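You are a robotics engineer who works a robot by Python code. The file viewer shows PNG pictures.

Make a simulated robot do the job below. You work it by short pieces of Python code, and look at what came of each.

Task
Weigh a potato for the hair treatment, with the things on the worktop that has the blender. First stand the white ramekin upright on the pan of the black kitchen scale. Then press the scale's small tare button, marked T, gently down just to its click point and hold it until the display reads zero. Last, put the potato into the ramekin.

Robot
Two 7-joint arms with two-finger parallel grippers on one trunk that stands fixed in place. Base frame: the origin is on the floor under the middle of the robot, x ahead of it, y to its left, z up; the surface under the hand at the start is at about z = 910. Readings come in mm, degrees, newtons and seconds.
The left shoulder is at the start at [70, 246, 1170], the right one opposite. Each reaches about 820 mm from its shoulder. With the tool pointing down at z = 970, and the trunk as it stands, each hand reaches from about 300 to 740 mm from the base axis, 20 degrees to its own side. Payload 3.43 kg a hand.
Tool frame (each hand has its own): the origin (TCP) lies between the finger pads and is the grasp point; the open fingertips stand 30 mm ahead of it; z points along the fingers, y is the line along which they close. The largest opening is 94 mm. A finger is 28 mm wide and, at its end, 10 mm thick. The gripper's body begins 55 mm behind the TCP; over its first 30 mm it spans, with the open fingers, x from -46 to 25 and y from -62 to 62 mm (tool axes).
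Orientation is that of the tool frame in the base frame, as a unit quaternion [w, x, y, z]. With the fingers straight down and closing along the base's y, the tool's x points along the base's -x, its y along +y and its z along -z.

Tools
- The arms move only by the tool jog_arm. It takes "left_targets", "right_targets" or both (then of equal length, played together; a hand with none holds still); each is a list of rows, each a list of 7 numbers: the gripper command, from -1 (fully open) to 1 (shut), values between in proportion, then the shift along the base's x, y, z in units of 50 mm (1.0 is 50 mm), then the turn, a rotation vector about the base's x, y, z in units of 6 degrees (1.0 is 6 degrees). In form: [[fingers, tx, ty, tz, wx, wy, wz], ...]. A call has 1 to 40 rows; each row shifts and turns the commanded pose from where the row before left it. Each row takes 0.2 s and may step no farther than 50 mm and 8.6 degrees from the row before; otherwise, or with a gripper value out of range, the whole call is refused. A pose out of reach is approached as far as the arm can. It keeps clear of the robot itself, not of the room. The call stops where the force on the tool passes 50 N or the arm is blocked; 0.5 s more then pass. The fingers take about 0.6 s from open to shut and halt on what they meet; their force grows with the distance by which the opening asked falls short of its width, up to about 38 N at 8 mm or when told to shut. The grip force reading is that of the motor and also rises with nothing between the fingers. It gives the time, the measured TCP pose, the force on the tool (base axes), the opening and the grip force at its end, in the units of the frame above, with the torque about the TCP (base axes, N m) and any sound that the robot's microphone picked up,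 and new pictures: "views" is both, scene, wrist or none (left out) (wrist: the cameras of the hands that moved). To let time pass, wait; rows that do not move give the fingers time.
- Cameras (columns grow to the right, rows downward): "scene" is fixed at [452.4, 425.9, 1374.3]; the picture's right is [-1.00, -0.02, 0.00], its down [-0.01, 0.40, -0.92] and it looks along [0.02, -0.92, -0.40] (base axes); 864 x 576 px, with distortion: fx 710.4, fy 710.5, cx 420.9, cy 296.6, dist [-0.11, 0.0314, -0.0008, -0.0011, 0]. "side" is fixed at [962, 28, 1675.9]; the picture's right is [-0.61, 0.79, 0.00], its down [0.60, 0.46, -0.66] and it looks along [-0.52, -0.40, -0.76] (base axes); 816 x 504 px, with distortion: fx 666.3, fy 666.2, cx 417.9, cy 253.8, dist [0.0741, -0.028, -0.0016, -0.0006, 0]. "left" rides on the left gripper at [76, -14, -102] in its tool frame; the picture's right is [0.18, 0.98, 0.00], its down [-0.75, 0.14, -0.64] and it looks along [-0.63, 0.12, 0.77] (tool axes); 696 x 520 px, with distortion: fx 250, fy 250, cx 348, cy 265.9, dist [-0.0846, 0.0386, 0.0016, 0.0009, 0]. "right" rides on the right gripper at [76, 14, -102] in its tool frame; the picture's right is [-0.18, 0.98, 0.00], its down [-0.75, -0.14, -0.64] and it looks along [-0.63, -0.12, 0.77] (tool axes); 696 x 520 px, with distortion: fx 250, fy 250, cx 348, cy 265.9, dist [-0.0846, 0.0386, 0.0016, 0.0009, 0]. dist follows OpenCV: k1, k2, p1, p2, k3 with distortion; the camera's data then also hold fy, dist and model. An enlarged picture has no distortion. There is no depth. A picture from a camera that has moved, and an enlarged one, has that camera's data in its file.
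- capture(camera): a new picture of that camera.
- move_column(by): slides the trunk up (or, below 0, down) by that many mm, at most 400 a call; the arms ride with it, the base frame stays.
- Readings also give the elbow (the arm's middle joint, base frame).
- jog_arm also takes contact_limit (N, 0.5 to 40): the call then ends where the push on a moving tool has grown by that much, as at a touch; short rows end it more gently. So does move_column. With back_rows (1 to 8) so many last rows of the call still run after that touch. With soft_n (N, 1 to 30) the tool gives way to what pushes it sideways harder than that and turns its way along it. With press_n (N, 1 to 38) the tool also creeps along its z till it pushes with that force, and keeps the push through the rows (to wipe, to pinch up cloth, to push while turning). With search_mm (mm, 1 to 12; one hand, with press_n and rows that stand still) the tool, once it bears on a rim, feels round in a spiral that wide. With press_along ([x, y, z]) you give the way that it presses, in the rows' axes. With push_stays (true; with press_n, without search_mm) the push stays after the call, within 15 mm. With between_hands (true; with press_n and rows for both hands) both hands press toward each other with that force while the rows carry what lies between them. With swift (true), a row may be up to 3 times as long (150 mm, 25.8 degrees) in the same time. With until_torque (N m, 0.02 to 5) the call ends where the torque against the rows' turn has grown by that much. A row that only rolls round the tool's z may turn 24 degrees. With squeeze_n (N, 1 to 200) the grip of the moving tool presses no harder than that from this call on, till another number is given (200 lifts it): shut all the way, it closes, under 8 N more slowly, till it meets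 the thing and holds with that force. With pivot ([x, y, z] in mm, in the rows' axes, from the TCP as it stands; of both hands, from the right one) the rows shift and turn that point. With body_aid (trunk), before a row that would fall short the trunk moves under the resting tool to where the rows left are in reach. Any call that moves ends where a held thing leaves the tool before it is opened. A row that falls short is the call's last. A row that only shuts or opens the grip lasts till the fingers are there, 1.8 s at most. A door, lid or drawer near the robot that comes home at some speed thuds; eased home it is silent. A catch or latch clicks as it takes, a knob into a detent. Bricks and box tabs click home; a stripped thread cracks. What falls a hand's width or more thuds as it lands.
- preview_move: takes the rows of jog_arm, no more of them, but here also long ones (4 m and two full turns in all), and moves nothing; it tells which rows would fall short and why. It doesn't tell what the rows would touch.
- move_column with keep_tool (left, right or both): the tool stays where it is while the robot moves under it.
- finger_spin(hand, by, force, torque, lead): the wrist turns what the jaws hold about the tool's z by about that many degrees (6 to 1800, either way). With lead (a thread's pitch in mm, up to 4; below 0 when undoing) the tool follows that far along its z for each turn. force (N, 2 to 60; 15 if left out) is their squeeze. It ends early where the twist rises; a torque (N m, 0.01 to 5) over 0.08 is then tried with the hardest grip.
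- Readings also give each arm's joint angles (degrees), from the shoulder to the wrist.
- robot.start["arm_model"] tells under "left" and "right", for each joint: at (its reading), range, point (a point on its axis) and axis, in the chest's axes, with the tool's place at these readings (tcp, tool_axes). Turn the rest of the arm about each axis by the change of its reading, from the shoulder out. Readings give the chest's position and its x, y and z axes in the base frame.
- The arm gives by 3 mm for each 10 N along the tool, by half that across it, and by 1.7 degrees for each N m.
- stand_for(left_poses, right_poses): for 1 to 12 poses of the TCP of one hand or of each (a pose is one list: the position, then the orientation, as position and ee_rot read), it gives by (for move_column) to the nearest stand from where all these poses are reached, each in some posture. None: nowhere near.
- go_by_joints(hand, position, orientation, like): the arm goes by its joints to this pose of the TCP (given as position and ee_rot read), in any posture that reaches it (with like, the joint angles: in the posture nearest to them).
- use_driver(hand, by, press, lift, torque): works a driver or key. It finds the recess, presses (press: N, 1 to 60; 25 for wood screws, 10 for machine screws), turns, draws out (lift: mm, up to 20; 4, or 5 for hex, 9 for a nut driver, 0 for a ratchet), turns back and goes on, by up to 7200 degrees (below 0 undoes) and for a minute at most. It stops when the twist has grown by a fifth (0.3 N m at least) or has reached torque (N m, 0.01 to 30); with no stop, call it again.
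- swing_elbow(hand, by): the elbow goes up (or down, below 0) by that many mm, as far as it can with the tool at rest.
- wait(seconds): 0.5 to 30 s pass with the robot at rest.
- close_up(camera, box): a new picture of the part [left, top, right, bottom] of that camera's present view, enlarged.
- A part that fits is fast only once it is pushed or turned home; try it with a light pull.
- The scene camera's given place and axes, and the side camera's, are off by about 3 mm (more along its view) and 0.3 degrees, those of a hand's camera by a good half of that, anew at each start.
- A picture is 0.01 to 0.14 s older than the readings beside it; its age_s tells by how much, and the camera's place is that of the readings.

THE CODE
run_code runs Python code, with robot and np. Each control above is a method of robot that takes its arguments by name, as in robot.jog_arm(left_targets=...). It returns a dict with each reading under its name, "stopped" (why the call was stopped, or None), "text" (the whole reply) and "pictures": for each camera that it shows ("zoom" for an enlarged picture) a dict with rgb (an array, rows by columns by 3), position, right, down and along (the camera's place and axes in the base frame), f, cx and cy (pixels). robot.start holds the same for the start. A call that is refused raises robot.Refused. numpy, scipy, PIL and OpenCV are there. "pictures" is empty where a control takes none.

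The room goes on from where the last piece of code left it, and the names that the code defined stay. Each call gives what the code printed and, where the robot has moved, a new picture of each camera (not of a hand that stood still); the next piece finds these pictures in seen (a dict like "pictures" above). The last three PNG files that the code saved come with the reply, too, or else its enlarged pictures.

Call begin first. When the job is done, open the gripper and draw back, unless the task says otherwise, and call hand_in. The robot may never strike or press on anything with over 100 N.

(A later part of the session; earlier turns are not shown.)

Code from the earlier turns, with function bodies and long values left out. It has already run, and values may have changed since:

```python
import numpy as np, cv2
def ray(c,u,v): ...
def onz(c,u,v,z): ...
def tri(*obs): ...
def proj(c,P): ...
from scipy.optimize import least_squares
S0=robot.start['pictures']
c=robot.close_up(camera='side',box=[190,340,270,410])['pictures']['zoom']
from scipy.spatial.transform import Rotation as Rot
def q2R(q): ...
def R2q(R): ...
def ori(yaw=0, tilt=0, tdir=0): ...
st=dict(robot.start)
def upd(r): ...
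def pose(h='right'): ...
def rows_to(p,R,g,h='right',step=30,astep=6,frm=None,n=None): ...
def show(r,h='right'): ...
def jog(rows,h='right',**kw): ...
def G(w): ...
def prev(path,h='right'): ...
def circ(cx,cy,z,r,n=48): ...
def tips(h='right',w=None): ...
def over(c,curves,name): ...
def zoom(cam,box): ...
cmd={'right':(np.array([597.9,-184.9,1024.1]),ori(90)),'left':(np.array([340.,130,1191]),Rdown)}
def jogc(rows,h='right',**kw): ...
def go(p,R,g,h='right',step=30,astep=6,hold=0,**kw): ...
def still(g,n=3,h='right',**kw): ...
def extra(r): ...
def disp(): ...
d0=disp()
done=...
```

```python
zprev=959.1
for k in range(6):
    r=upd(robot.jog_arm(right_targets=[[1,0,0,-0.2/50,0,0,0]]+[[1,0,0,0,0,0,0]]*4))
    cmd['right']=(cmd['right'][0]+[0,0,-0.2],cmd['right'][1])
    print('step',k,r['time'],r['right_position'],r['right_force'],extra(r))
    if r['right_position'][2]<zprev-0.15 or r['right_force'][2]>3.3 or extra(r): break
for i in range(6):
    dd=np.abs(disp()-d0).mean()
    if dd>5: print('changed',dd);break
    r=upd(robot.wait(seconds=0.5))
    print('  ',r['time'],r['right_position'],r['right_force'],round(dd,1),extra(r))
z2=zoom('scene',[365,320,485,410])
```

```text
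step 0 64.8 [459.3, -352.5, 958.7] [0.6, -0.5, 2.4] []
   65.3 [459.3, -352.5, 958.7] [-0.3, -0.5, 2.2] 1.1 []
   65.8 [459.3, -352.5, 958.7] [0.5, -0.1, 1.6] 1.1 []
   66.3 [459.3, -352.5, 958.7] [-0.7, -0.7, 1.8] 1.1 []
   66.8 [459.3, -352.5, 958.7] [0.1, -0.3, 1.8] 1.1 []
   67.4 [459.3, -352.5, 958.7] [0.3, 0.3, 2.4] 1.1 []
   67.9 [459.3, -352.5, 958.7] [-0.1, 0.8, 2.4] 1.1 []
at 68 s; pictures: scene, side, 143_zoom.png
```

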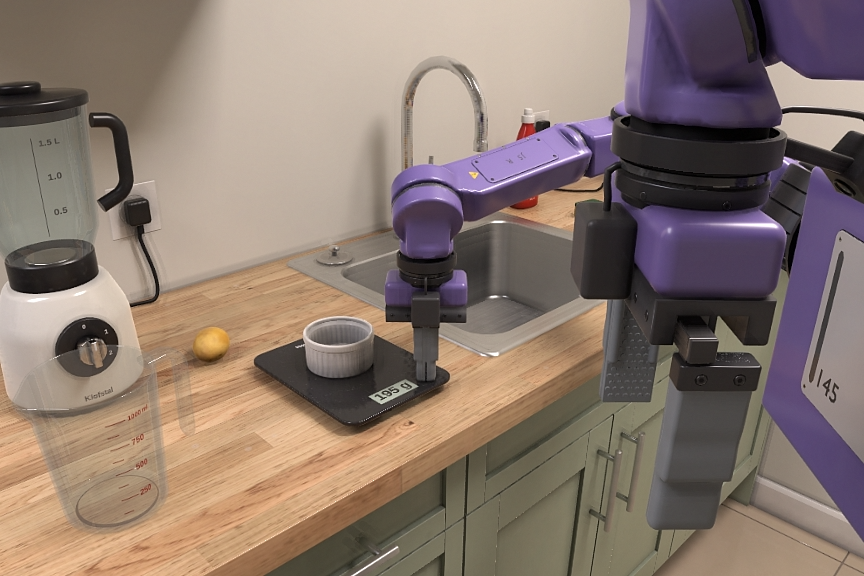

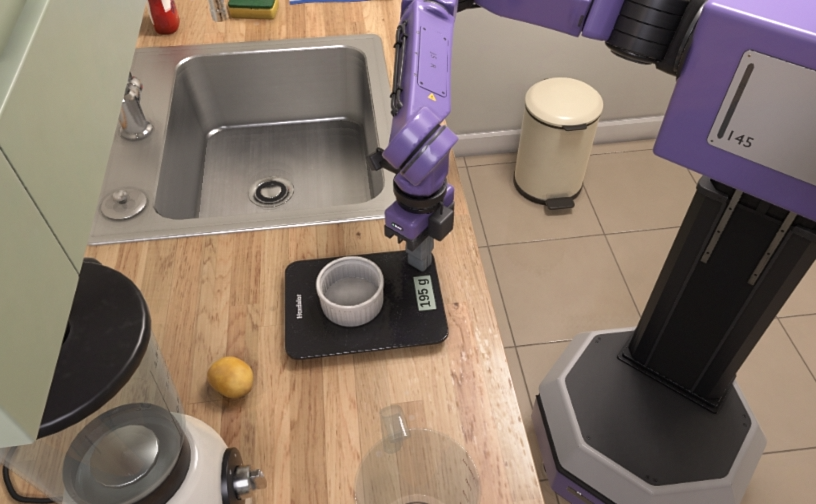

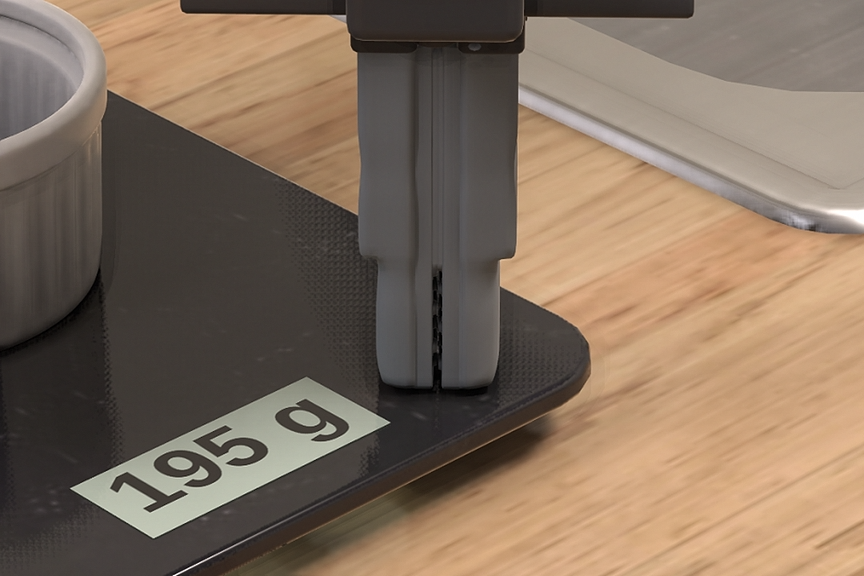

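```python
def nudge(nmax=6,fmax=3.5,hold=6):
    zprev=st['right_position'][2]
    for k in range(nmax):
        r=upd(robot.jog_arm(right_targets=[[1,0,0,-0.2/50,0,0,0]]+[[1,0,0,0,0,0,0]]*4))
        cmd['right']=(cmd['right'][0]+[0,0,-0.2],cmd['right'][1])
        print('step',k,r['time'],r['right_position'],r['right_force'],extra(r))
        if r['right_position'][2]<zprev-0.15 or r['right_force'][2]>fmax or extra(r): break
    for i in range(hold):
        dd=np.abs(disp()-d0).mean()
        if dd>5: print('changed',dd);break
        r=upd(robot.wait(seconds=0.5))
        print('  ',r['time'],r['right_position'],r['right_force'],round(dd,1),extra(r))
nudge()
z2=zoom('scene',[365,320,485,410])
```

```text
step 0 68.9 [459.3, -352.5, 958.7] [0.1, 0.3, 2.2] []
step 1 70.0 [458.8, -351.6, 958.7] [0.3, -0.7, 2.7] []
step 2 71.1 [458.8, -351.6, 958.7] [0.0, -1.0, 2.3] []
step 3 72.2 [458.8, -351.6, 958.7] [-0.1, -0.7, 3.2] []
step 4 73.3 [458.8, -351.6, 958.7] [0.0, -0.3, 3.5] []
step 5 74.4 [458.8, -351.5, 958.6] [0.2, -0.3, 5.2] []
   74.9 [458.8, -351.5, 958.6] [1.1, -1.5, 4.9] 1.5 []
   75.4 [458.8, -351.5, 958.6] [0.0, -0.3, 5.7] 1.4 []
   75.9 [458.8, -351.5, 958.6] [1.0, -0.9, 5.1] 1.4 []
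   76.5 [458.8, -351.5, 958.6] [-0.7, -0.7, 4.3] 1.4 []
   77.0 [458.8, -351.5, 958.6] [1.1, -0.8, 5.5] 1.4 []
   77.5 [458.8, -351.5, 958.6] [-0.2, 0.0, 5.7] 1.4 []
at 77 s; pictures: scene, side, 163_zoom.png
```

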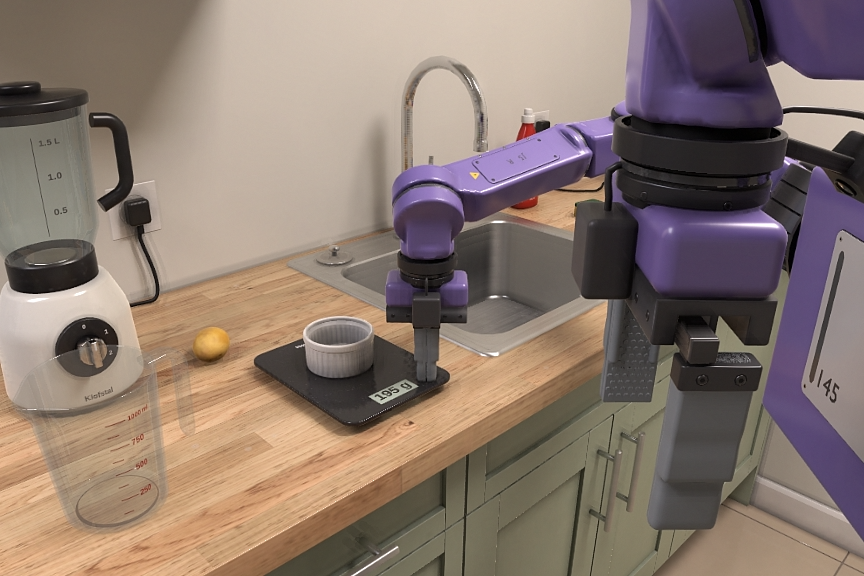

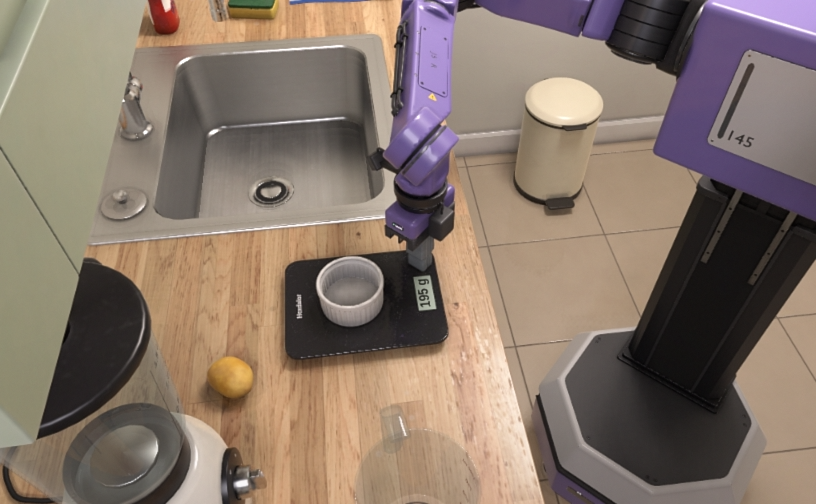

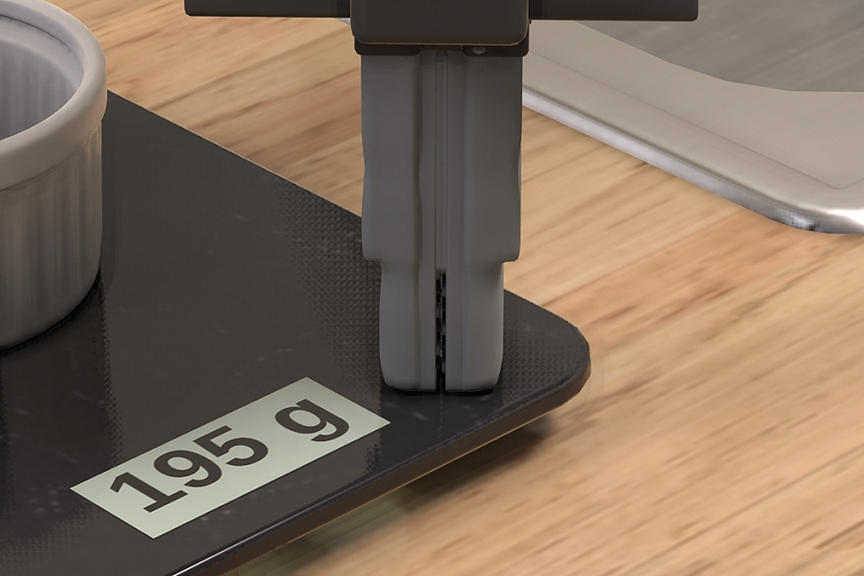

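```python
for k in range(10):
    r=upd(robot.jog_arm(right_targets=[[1,0,0,0.5/50,0,0,0]]+[[1,0,0,0,0,0,0]]*6))
    cmd['right']=(cmd['right'][0]+[0,0,0.5],cmd['right'][1])
    print('up',k,r['time'],r['right_position'],r['right_force'],round(np.abs(disp()-d0).mean(),1),extra(r))
p=cmd['right'][0]
r=go(p+[0,0,15],None,1,step=5,hold=8)
print(extra(r))
z2=zoom('scene',[365,320,485,410])
```

```text
up 0 78.9 [458.8, -351.5, 958.7] [0.1, -0.4, 3.2] 1.4 []
up 1 80.4 [458.8, -351.5, 958.7] [0.0, 0.6, 3.2] 1.4 []
up 2 81.9 [458.8, -351.5, 959.2] [0.2, -1.1, 2.4] 1.4 []
up 3 83.4 [458.8, -350.6, 959.5] [0.0, -0.5, 1.9] 1.4 []
up 4 84.9 [458.8, -350.6, 959.5] [0.1, 0.1, 1.0] 1.4 []
up 5 86.4 [460.7, -352.3, 960.8] [0.8, -0.4, 0.5] 1.3 []
up 6 87.9 [460.7, -352.3, 961.0] [-0.3, -0.4, 0.8] 13.0 []
up 7 89.4 [460.7, -352.3, 961.1] [0.3, -0.3, 0.6] 12.9 []
up 8 90.9 [458.4, -351.3, 961.3] [0.2, 0.2, 0.4] 13.0 []
up 9 92.4 [458.4, -351.3, 961.3] [0.4, -0.3, 0.2] 12.9 []
stopped: None | t 94.7 pos [458.3, -351.6, 977.4] q [0.001, 0.708, -0.706, -0.001] F [0.6, 0.6, 0.0] w 0.6 gf 0.1 
  J [117.8, 73.8, 58.5, 111.1, 64.4, 100.1, 94.1] elb [169.4, -517.8, 1205.1] {}
[]
at 95 s; pictures: scene, right, side, 186_zoom.png
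```

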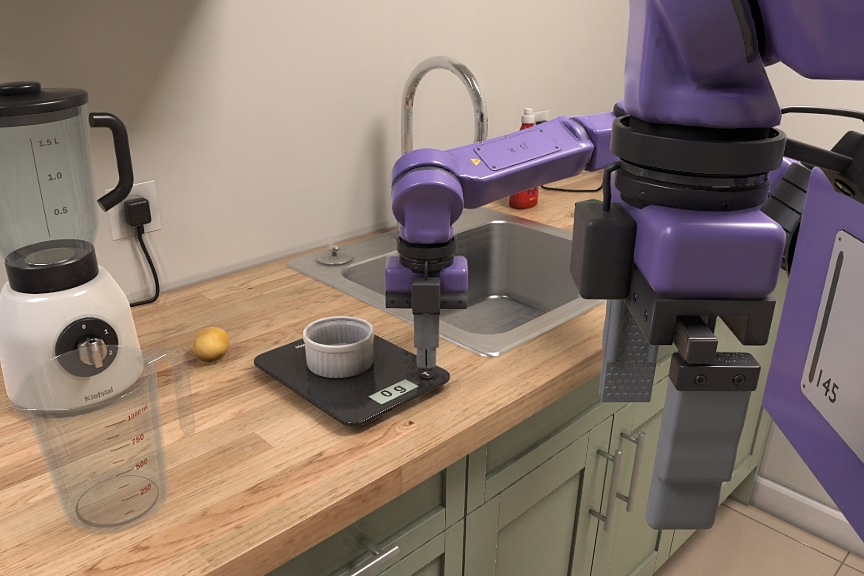

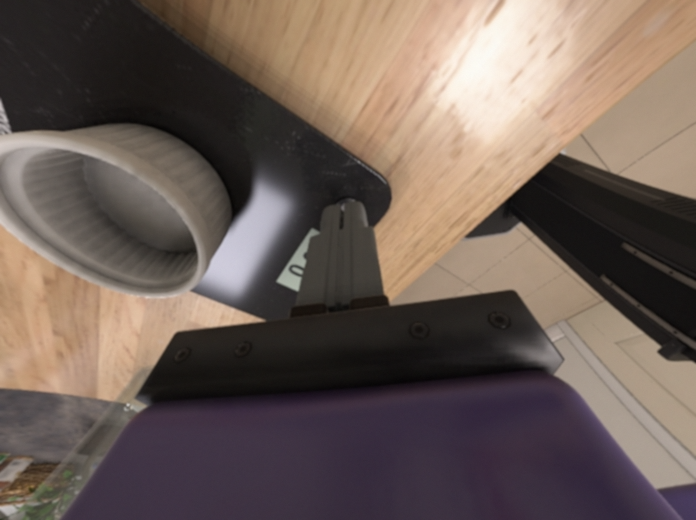

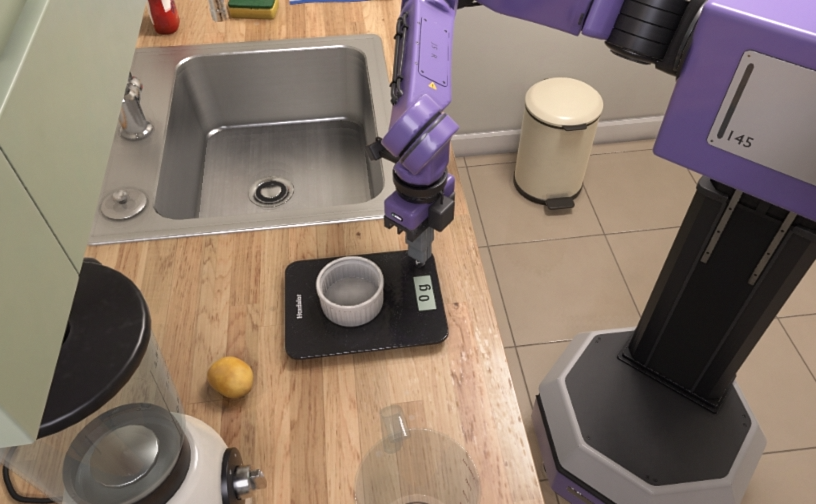

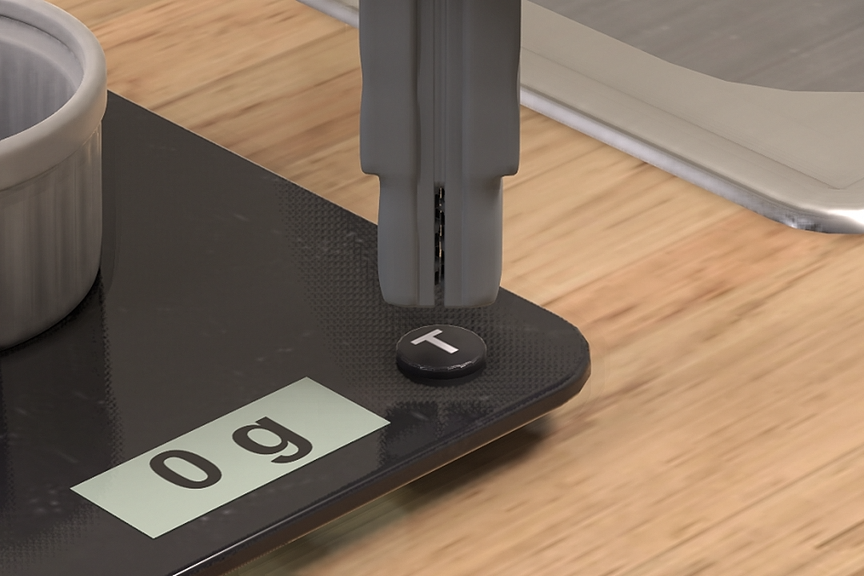

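```python
r=go([460,-353,1040],ori(90),1,step=15)
r=go([620,-440,1050],ori(90),1,step=20,hold=3)
wr=robot.capture(camera='right')['pictures']['right']
uv=proj(wr,[757,-427,930])[0];print(uv)
pw=zoom('right',[uv[0]-70,uv[1]-52,uv[0]+70,uv[1]+52])
uv=proj(S0['scene'],[758,-428,930])[0]
pc=zoom('scene',[uv[0]-60,uv[1]-40,uv[0]+60,uv[1]+40])
L=S0['left']
print('handle',tri((S0['scene'],103,205),(L,73,396)), tri((S0['scene'],126,185),(L,25,403)))
```

```text
stopped: None | t 96.3 pos [462.7, -352.5, 1039.6] q [0.001, 0.708, -0.706, -0.001] F [-0.1, 0.1, -0.4] w 0.6 gf 0.0 
  J [125.1, 72.8, 60.1, 109.5, 64.8, 110.3, 88.4] elb [170.3, -514.5, 1221.7] {}
stopped: None | t 98.9 pos [620.1, -439.4, 1048.8] q [0.002, 0.707, -0.707, 0.0] F [-0.3, 0.4, 0.0] w 0.6 gf 0.1 
  J [111.4, 44.2, 60.2, 51.7, 76.5, 107.5, 58.9] elb [282.2, -427.5, 1235.4] {}
[213.41360122 212.04930717]
handle (array([ 863.1, -399.3, 1135.7]), [0.5, 0.5]) (array([ 843.4, -430.4, 1151.7]), [1.6, 1.6])
at 99 s; pictures: scene, right, side, 191_zoom.png, 192_zoom.png
```

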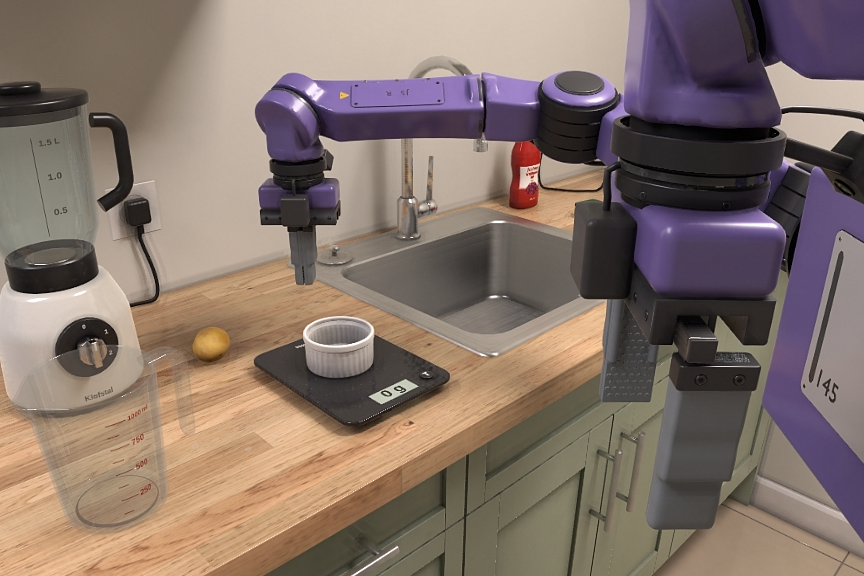

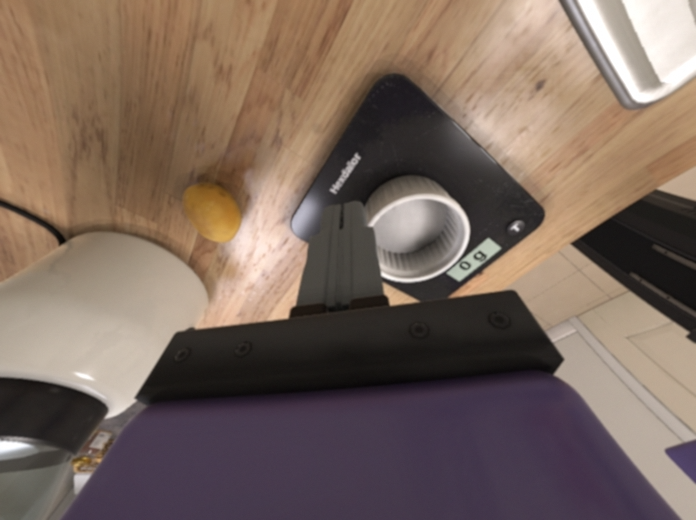

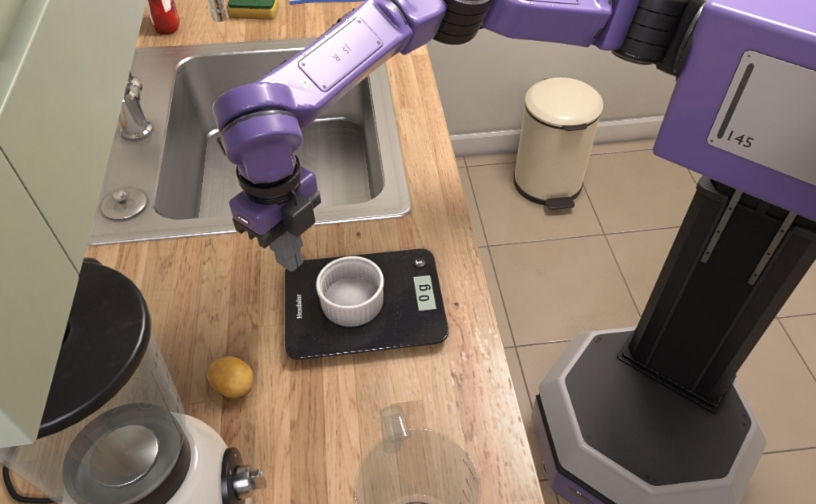

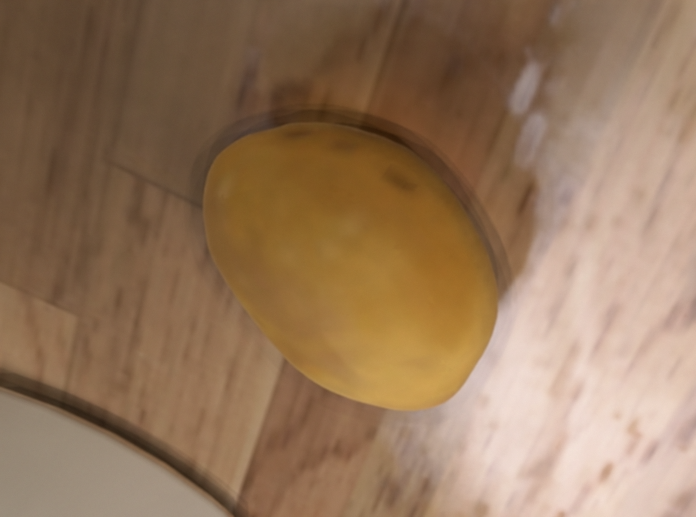

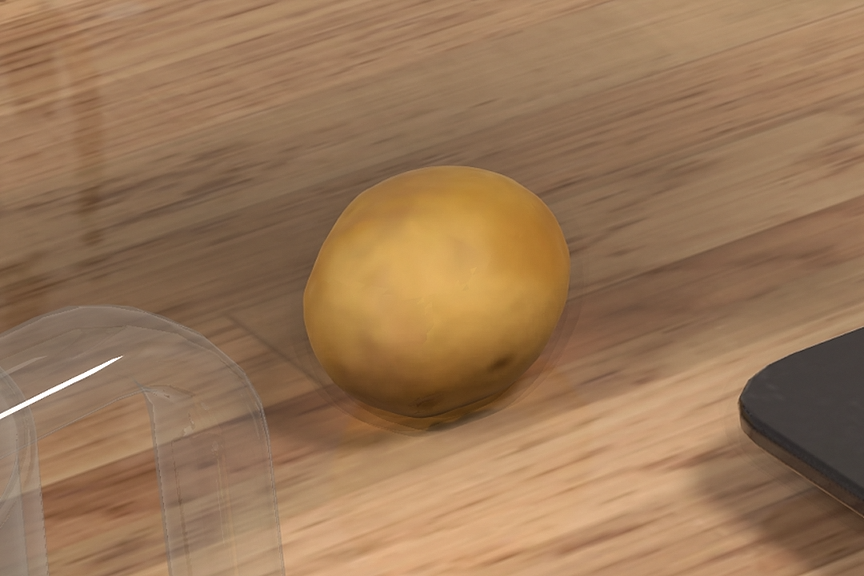

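```python
def fit_ell(obs,x0,shift=True):
    rays=[]
    for i,(c_,pts) in enumerate(obs):
        for p in pts:
            o,d=ray(c_,*p);rays.append((i,o,d))
    n=len(obs)
    def res(x):
        C=x[:3];ax=x[3:6];R=Rot.from_euler('ZYX',x[6:9],degrees=True).as_matrix()
        out=[]
        for i,o,d in rays:
            sh=x[9+3*(i-1):12+3*(i-1)] if i>0 else 0
            oo=(R.T@(o+sh-C))/ax;dd=(R.T@d)/ax;dd/=np.linalg.norm(dd)
            out.append((np.linalg.norm(np.cross(oo,dd))-1)*25)
        return np.r_[out,x[9:]*0.3,x[7:9]*0.02]
    f=least_squares(res,np.r_[x0,np.zeros(3*(n-1))]);return f
ow=[(203,205),(215,160),(260,132),(320,123),(390,140),(450,187),(490,255),(497,310),(478,365),(445,402),(405,410),(340,394),(285,358),(240,303),(213,258)]
oc=[(304,305),(322,245),(360,193),(410,170),(455,166),(510,178),(555,215),(569,265),(560,315),(530,365),(480,402),(425,417),(370,403),(325,368)]
os_=[(245,245),(262,200),(300,158),(350,128),(405,119),(470,136),(530,175),(565,230),(571,280),(562,345),(535,385),(480,410),(430,416),(375,404),(315,365),(265,315)]
f=fit_ell([(pw,ow),(pc,oc),(c,os_)],[757,-427,930,30,24,20,100,0,0]);print(f.x.round(1),np.abs(f.fun).max())
print('blender base edge',[onz(wr,*p,915).round(0) for p in [(65,242),(130,234),(180,258),(208,300)]])
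# ramekin now
rw=zoom('right',[350,160,490,295]); rs_=zoom('side',[305,245,395,335]); rc_=zoom('scene',[290,305,390,385])
```

```text
[ 7.558e+02 -4.264e+02  9.314e+02  3.140e+01  2.440e+01  2.210e+01
  9.370e+01 -3.000e-01 -0.000e+00 -1.600e+00 -4.000e-01  3.000e-01
 -2.200e+00  9.000e-01  7.000e-01] 1.1513278789665375
blender base edge [array([ 962., -420.,  915.]), array([ 879., -415.,  915.]), array([ 842., -372.,  915.]), array([ 848., -296.,  915.])]
at 99 s; pictures: 194_zoom.png, 195_zoom.png, 196_zoom.png
```

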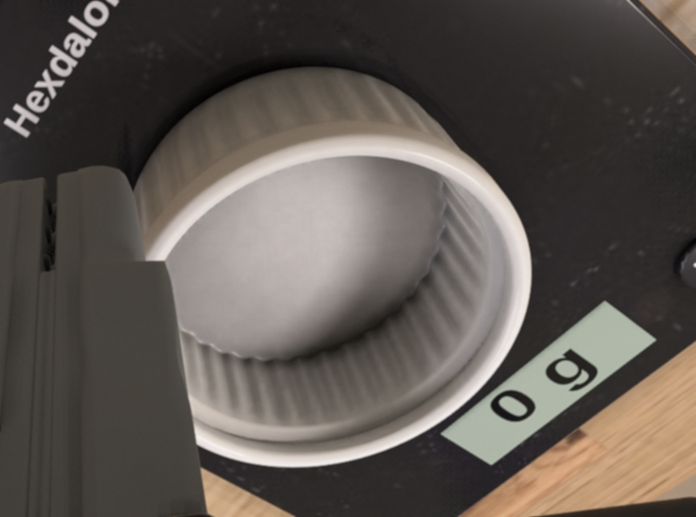

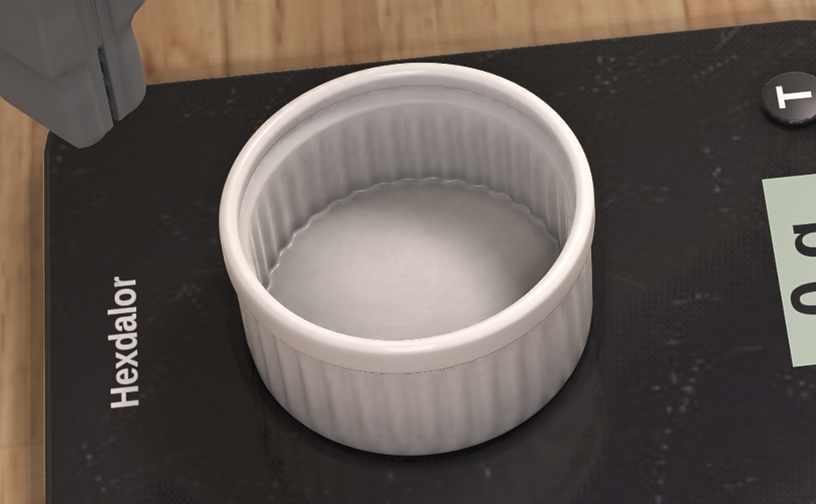

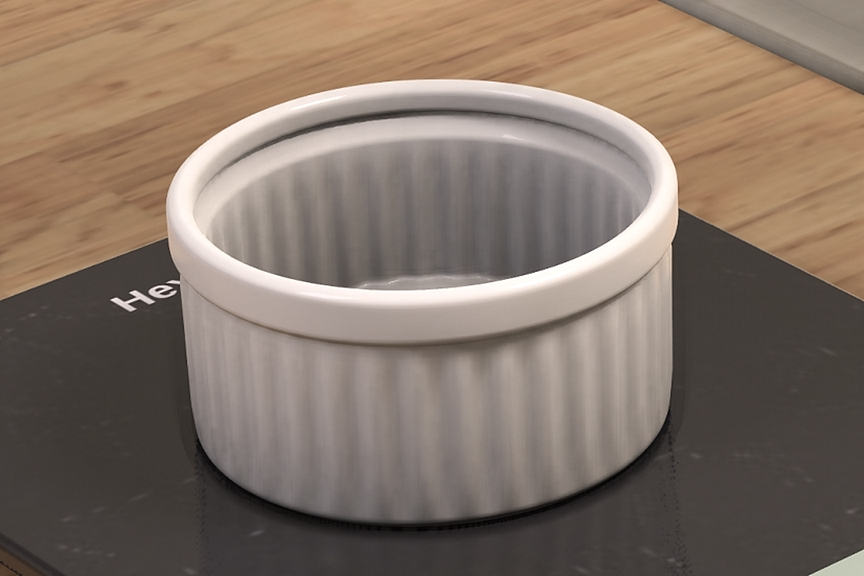

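```python
PC=np.array([755.8,-426.4,931.4])
for t in (28,31,34):
    R=ori(183,t,3);zt=R.apply([0,0,1]);tcp=PC-20*zt
    print(t,tcp.round(1),(tcp+R.apply([76,14,-102])).round(0),(tcp+R.apply([-46,0,-55])).round(0))
    prev([([640,-435,1060],ori(140,10,3)),(tcp-90*zt,R),(tcp,R),(tcp-60*zt,R),([625,-300,1040],R),([620,-245,950],R)])
```

```text
28 [ 746.4 -426.9  949.1] [ 766. -440. 1075.] [ 680. -430.  976.]
every row is in reach
31 [ 745.5 -426.9  948.5] [ 759. -440. 1075.] [ 678. -430.  972.]
every row is in reach
34 [ 744.6 -427.   948. ] [ 751. -441. 1075.] [ 676. -431.  968.]
every row is in reach
at 99 s; pictures: scene, side
```

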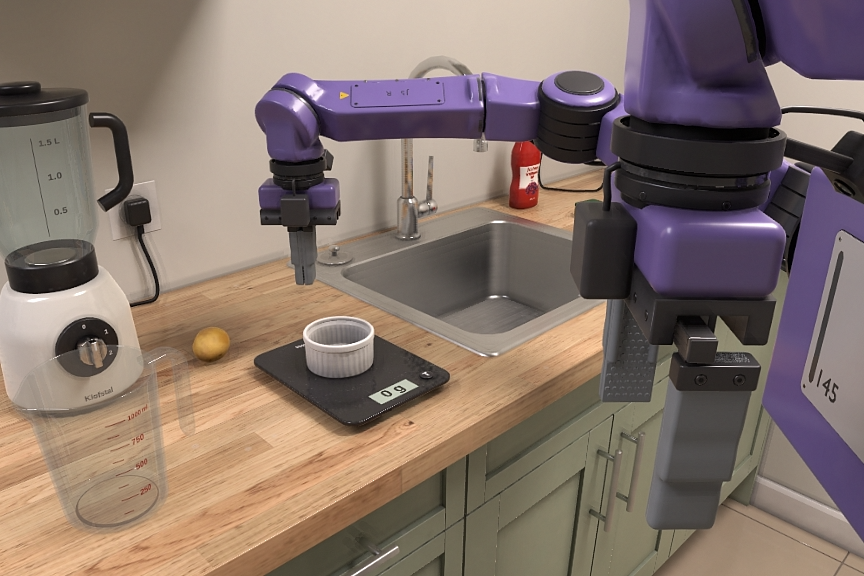

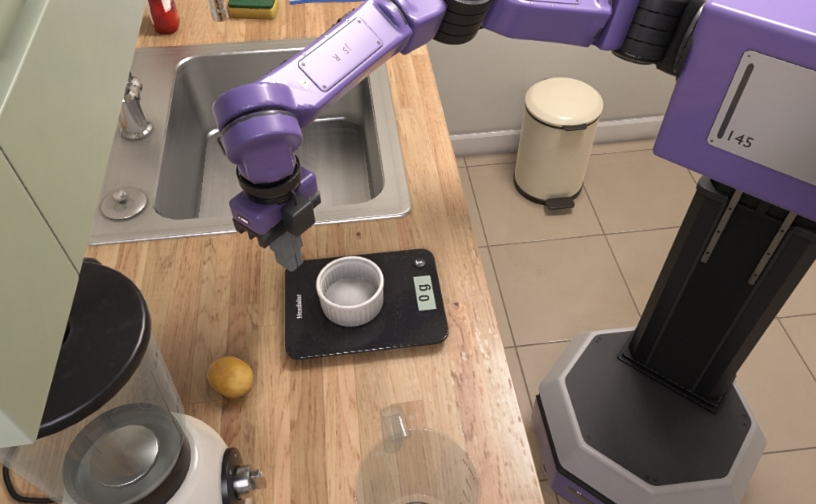

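```python
RP=ori(183,31,3);zt=RP.apply([0,0,1]);tcpP=PC-20*zt
r=go([640,-435,1060],ori(140,10,3),-1)
r=go(tcpP-100*zt,RP,-1,step=20)
r=go(tcpP-60*zt,RP,-1,step=10,hold=3)
def ell(C,ax,yaw):
    t=np.linspace(0,2*np.pi,48);R=Rot.from_euler('z',yaw,degrees=True)
    return C+R.apply(np.stack([ax[0]*np.cos(t),ax[1]*np.sin(t),0*t],1))
p,R=pose()
tt=[t_+60*zt for t_ in tips()]
z1=zoom('right',[220,110,470,300]);over(z1,[ell(PC,(31.4,24.4),93.7)]+tt,'o1.png')
```

```text
stopped: None | t 101.4 pos [640.7, -434.1, 1059.9] q [-0.032, 0.936, -0.34, 0.08] F [-0.4, 0.2, -0.3] w 93.2 gf 0.1 
  J [112.7, 47.9, 62.6, 57.7, 78.4, 95.6, 17.4] elb [269.4, -441.2, 1239.6] {}
stopped: None | t 103.5 pos [694.7, -427.6, 1033.8] q [-0.006, 0.963, 0.024, 0.269] F [0.0, -0.6, 0.0] w 93.2 gf 0.1 
  J [105.6, 52.9, 68.8, 64.7, 80.1, 65.1, -9.4] elb [261.7, -458.0, 1210.6] {}
stopped: None | t 105.1 pos [714.2, -426.9, 999.7] q [-0.006, 0.963, 0.024, 0.27] F [0.2, 0.5, 0.0] w 93.2 gf 0.1 
  J [99.8, 47.9, 70.0, 56.6, 83.4, 61.0, -11.3] elb [283.5, -440.7, 1194.6] {}
at 105 s; pictures: scene, right, side, o1.png
```

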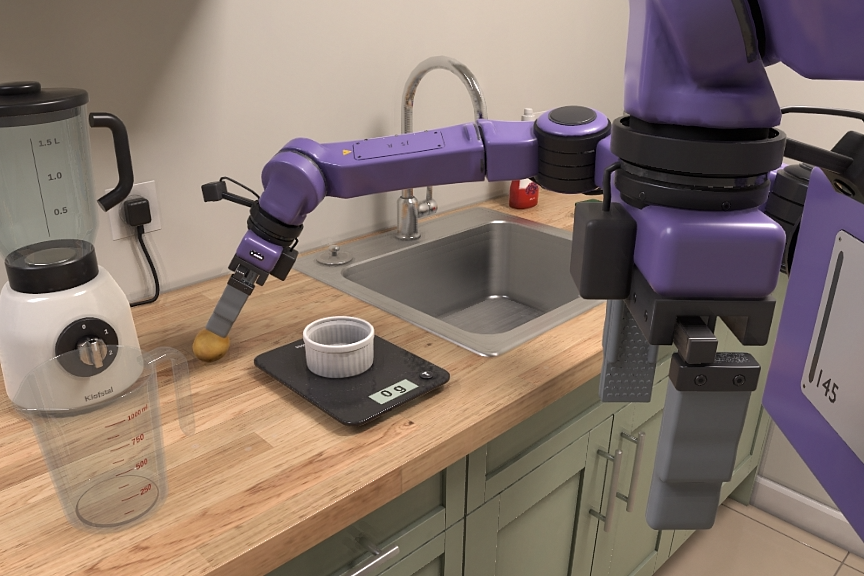

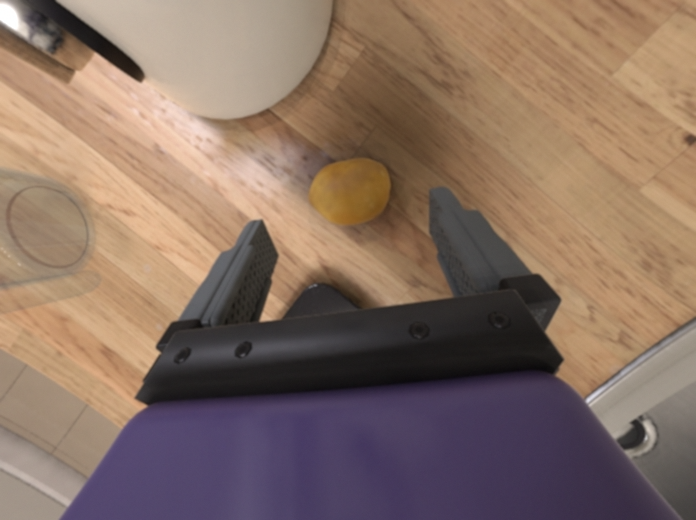

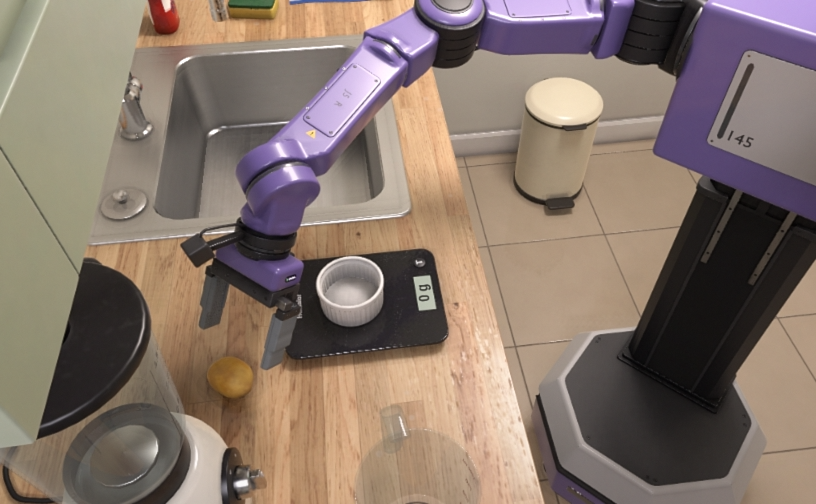

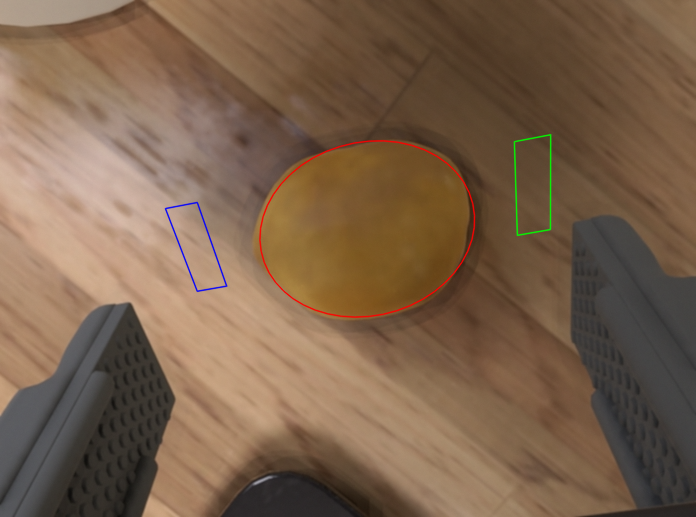

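```python
tcpP=tcpP+[0,1.2,0]
r=go(tcpP-25*zt,RP,-1,step=8)
r=go(tcpP,RP,-1,step=4,contact_limit=4)
if not r['stopped']:
    r=still(G(74),2)
    r=still(1,7,squeeze_n=12)
z1=zoom('right',[220,130,470,320])
z2=zoom('scene',[150,290,290,385])
```

```text
stopped: None | t 106.7 pos [733.8, -425.5, 970.8] q [-0.006, 0.963, 0.023, 0.269] F [0.2, -0.3, 0.1] w 93.2 gf 0.1 
  J [94.3, 42.4, 71.7, 47.3, 86.8, 58.3, -14.9] elb [300.2, -423.4, 1178.7] {}
stopped: None | t 108.6 pos [745.2, -425.4, 947.9] q [-0.006, 0.963, 0.024, 0.269] F [-0.2, -0.8, -0.4] w 93.2 gf 0.2 
  J [90.3, 37.6, 73.5, 38.8, 89.6, 57.1, -18.8] elb [317.0, -402.3, 1162.1] {}
stopped: None | t 110.0 pos [745.6, -425.8, 948.1] q [-0.006, 0.963, 0.023, 0.269] F [0.3, 0.6, 0.3] w 73.4 gf 0.1 
  J [90.2, 37.5, 73.5, 38.5, 89.7, 57.2, -19.1] elb [318.0, -401.0, 1162.4] {}
stopped: None | t 112.6 pos [745.6, -425.2, 947.6] q [-0.006, 0.963, 0.023, 0.269] F [0.4, 0.1, 0.2] w 59.8 gf 10.3 
  J [90.2, 37.4, 73.5, 38.5, 89.7, 57.2, -19.0] elb [318.0, -401.0, 1162.4] {}
at 113 s; pictures: scene, right, side, 210_zoom.png, 211_zoom.png
```

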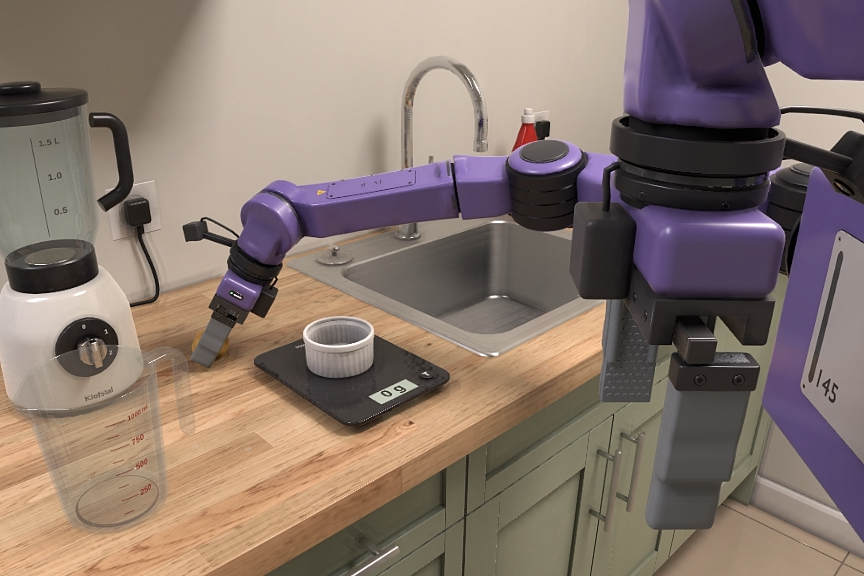

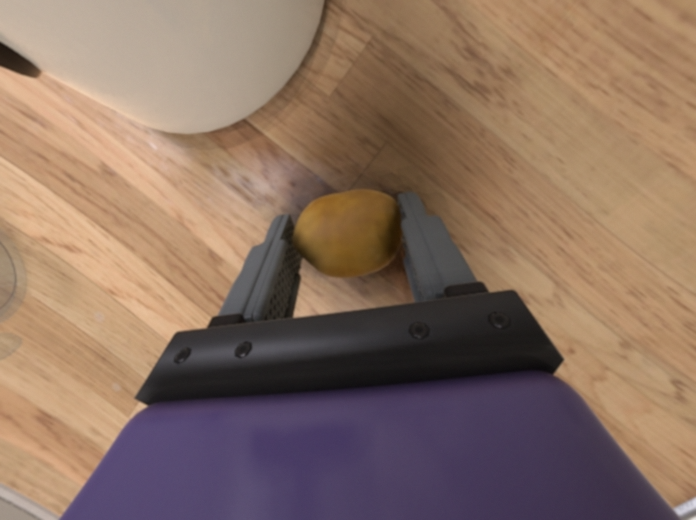

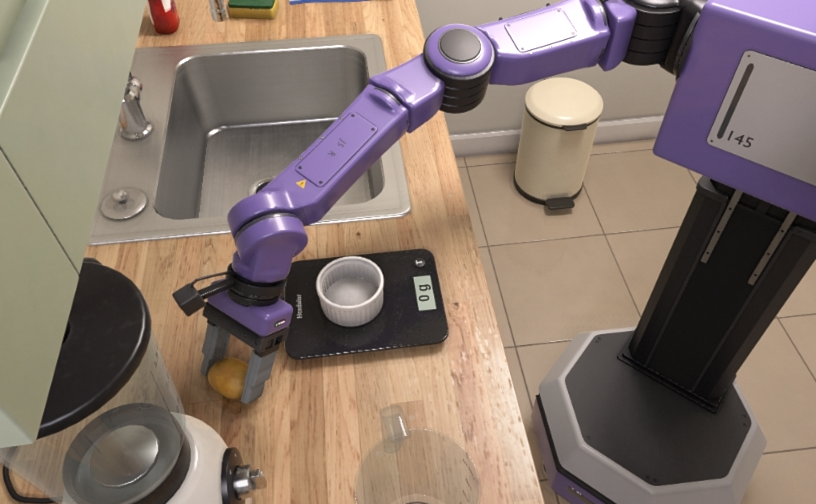

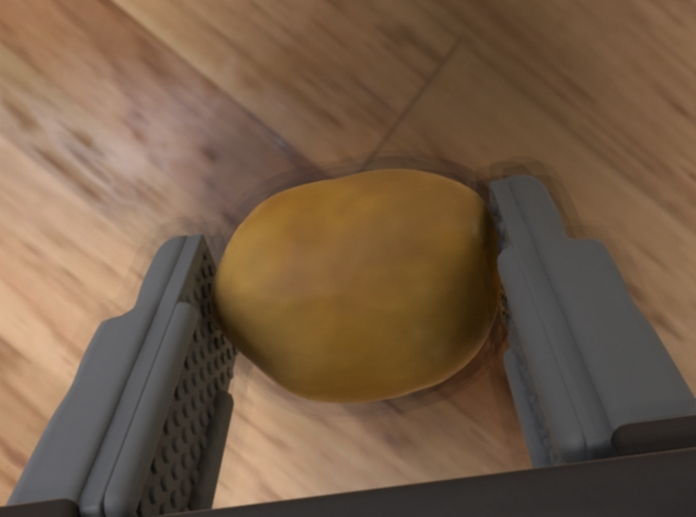

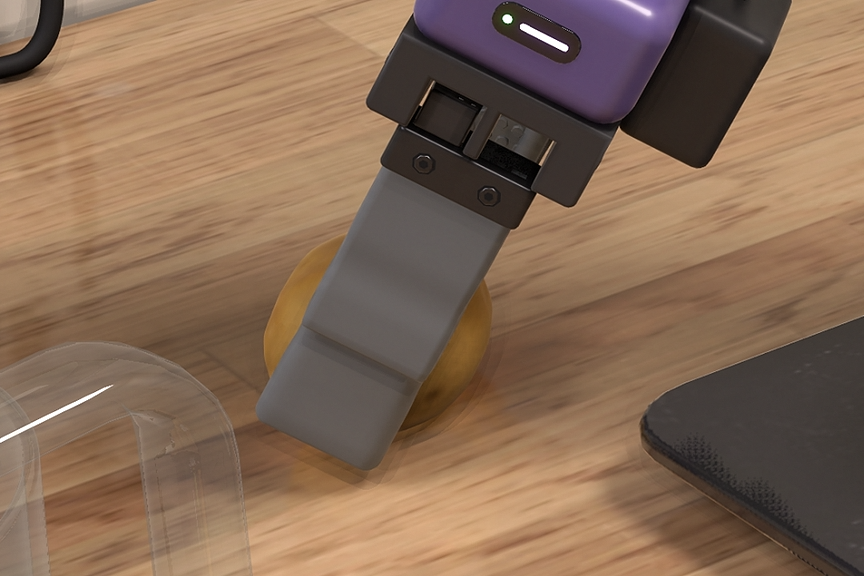

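```python
r=go(tcpP+[-8,0,25],RP,1,step=6,hold=2)
assert r['right_width']>52 and not r['stopped']
r=go([715,-415,1005],RP,1,step=12)
r=go([625,-238,1005],RP,1,step=18)
r=go([625,-238,956],RP,1,step=8,hold=2)
assert r['right_width']>52 and not r['stopped']
r=go([625,-238,945],RP,1,step=0.8,contact_limit=2)
z2=zoom('scene',[190,360,330,455])
```

```text
stopped: None | t 114.1 pos [737.5, -425.9, 973.1] q [-0.006, 0.963, 0.023, 0.269] F [-0.2, 0.1, -1.2] w 59.8 gf 9.9 
  J [94.2, 41.2, 72.0, 45.2, 87.4, 59.0, -16.1] elb [307.4, -414.3, 1178.2] {}
stopped: None | t 115.5 pos [714.5, -414.7, 1003.5] q [-0.006, 0.963, 0.023, 0.269] F [0.1, 0.0, -0.4] w 59.8 gf 10.1 
  J [100.8, 47.5, 69.4, 58.4, 82.4, 61.2, -8.9] elb [288.0, -438.6, 1199.7] {}
stopped: None | t 118.4 pos [626.8, -236.4, 1004.4] q [-0.006, 0.963, 0.023, 0.269] F [-0.8, 0.4, -1.0] w 59.8 gf 10.2 
  J [108.9, 49.6, 65.4, 97.3, 58.7, 66.7, 32.3] elb [273.0, -449.2, 1227.1] {}
stopped: None | t 120.3 pos [625.8, -239.2, 956.0] q [-0.006, 0.963, 0.024, 0.269] F [0.0, 0.6, 0.1] w 59.8 gf 10.6 
  J [104.0, 49.1, 63.8, 96.8, 55.3, 61.3, 37.2] elb [275.7, -447.0, 1209.4] {}
stopped: stopped in row 13 (right hand): the force on the tool changed by as much as was asked; the commanded pose now lies on the row's line, as far along as the tool got | t 123.5 pos [626.2, -238.2, 947.7] q [-0.006, 0.963, 0.024, 0.269] F [-0.1, -0.3, 0.4] w 59.8 gf 10.0 
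  J [103.1, 48.6, 63.6, 96.3, 54.7, 60.5, 38.0] elb [280.5, -447.1, 1207.1] {}
time: 123.5
left_position: [338.9, 130.9, 1192.0]
left_ee_rot: [0.0, 0.0, 1.0, 0.0]
left_force: [0.2, 0.0, -0.1]
left_wrist_torque: [0.03, -0.01, -0.02]
left_width: 94.0
left_grasp_force: 0.1
left_joint angles: [159.1, 41.5, 57.9, 120.9, -6.7, -103.8, 95.1]
left_elbow: [170.3, 420.2, 1383.5]
right_position: [626.2, -238.2, 947.7]
right_ee_rot: [-0.006, 0.963, 0.024, 0.269]
right_force: [-0.1, -0.3
at 124 s; pictures: scene, right, side, 218_zoom.png
```

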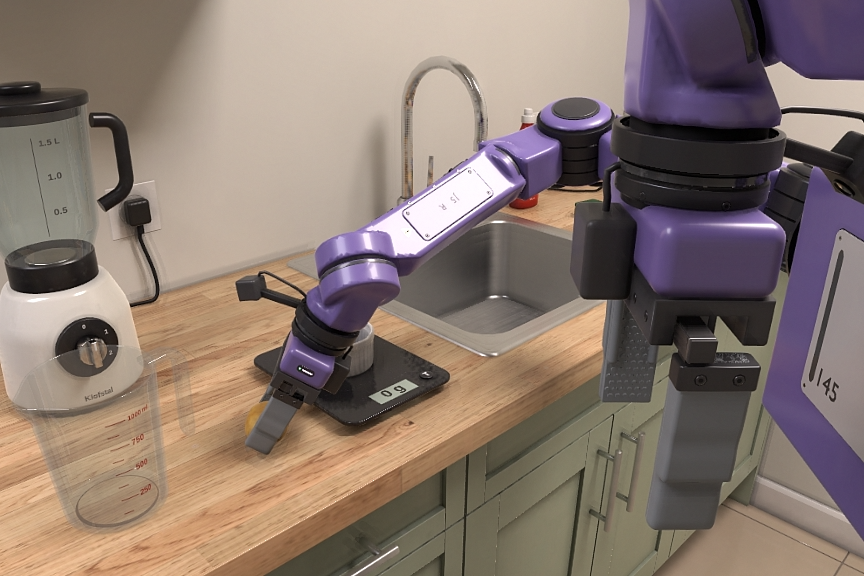

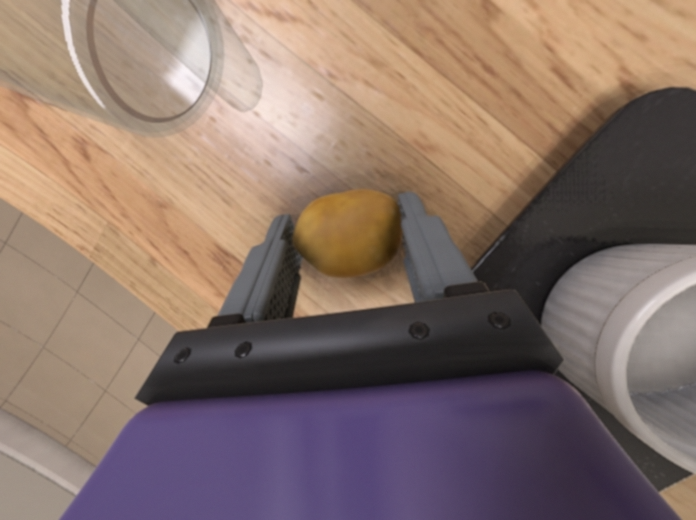

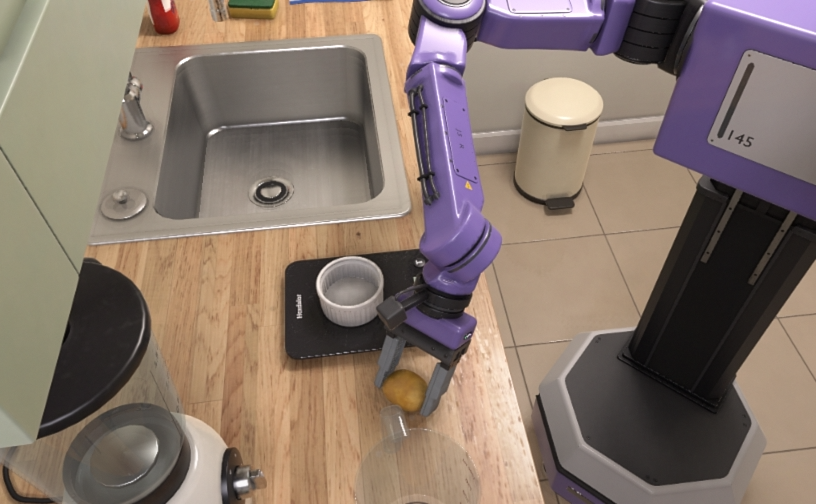

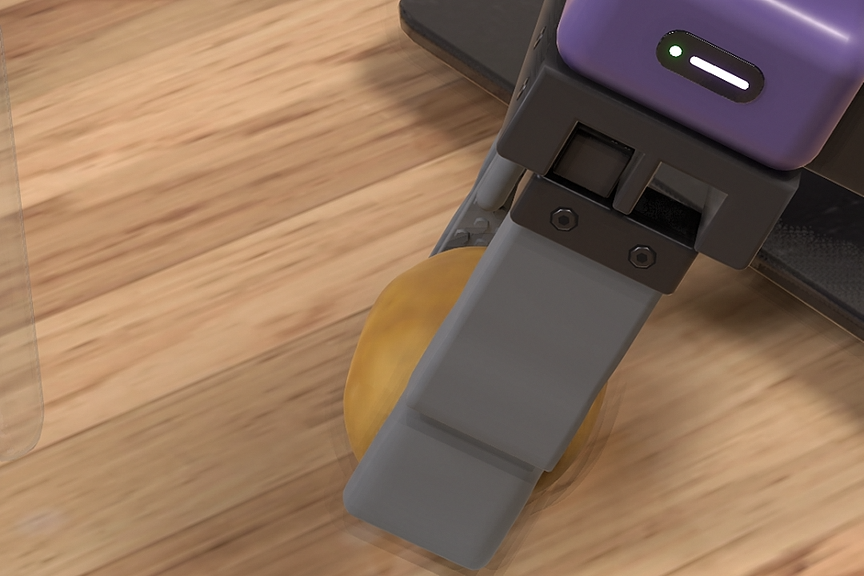

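```python
r=jogc([[G(64),0,0,0,0,0,0]]*3+[[G(70),0,0,0,0,0,0]]*2+[[G(78),0,0,0,0,0,0]]*4)
p=cmd['right'][0]
r=go(p-65*zt,RP,G(78),step=10,hold=3)
wA=robot.capture(camera='right')['pictures']['right']
r=go([600,-240,1040],ori(140,15,3),G(78),step=15)
r=go([632,-238,1020],ori(93),G(70),step=15,hold=3)
pw2=zoom('right',[270,130,430,250])
pc2=zoom('scene',[210,380,330,460])
ps2=zoom('side',[360,355,460,425])
```

```text
stopped: None | t 126.1 pos [626.0, -238.4, 947.8] q [-0.006, 0.963, 0.023, 0.269] F [-0.1, 0.3, 0.6] w 77.8 gf 0.1 
  J [103.1, 48.7, 63.6, 96.4, 54.7, 60.5, 38.0] elb [280.5, -447.1, 1207.1] {}
stopped: None | t 128.2 pos [592.3, -238.5, 1003.4] q [-0.006, 0.963, 0.024, 0.269] F [-0.1, 0.0, -0.7] w 77.8 gf 0.0 
  J [111.6, 54.7, 63.5, 106.1, 55.5, 68.2, 35.6] elb [251.3, -467.9, 1227.0] {}
stopped: None | t 130.3 pos [600.4, -240.5, 1039.4] q [-0.054, 0.932, -0.338, 0.119] F [-0.2, -0.6, 0.3] w 77.8 gf 0.1 
  J [112.2, 46.5, 68.8, 90.1, 70.5, 87.2, 56.2] elb [277.7, -437.6, 1241.2] {}
stopped: None | t 132.9 pos [631.5, -238.6, 1021.9] q [-0.001, 0.725, -0.688, -0.001] F [-0.1, 0.2, -0.1] w 71.7 gf 0.1 
  J [106.0, 31.3, 68.3, 63.2, 76.5, 102.0, 83.8] elb [325.5, -372.9, 1228.2] {}
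at 133 s; pictures: scene, right, side, 225_zoom.png, 226_zoom.png, 227_zoom.png
```

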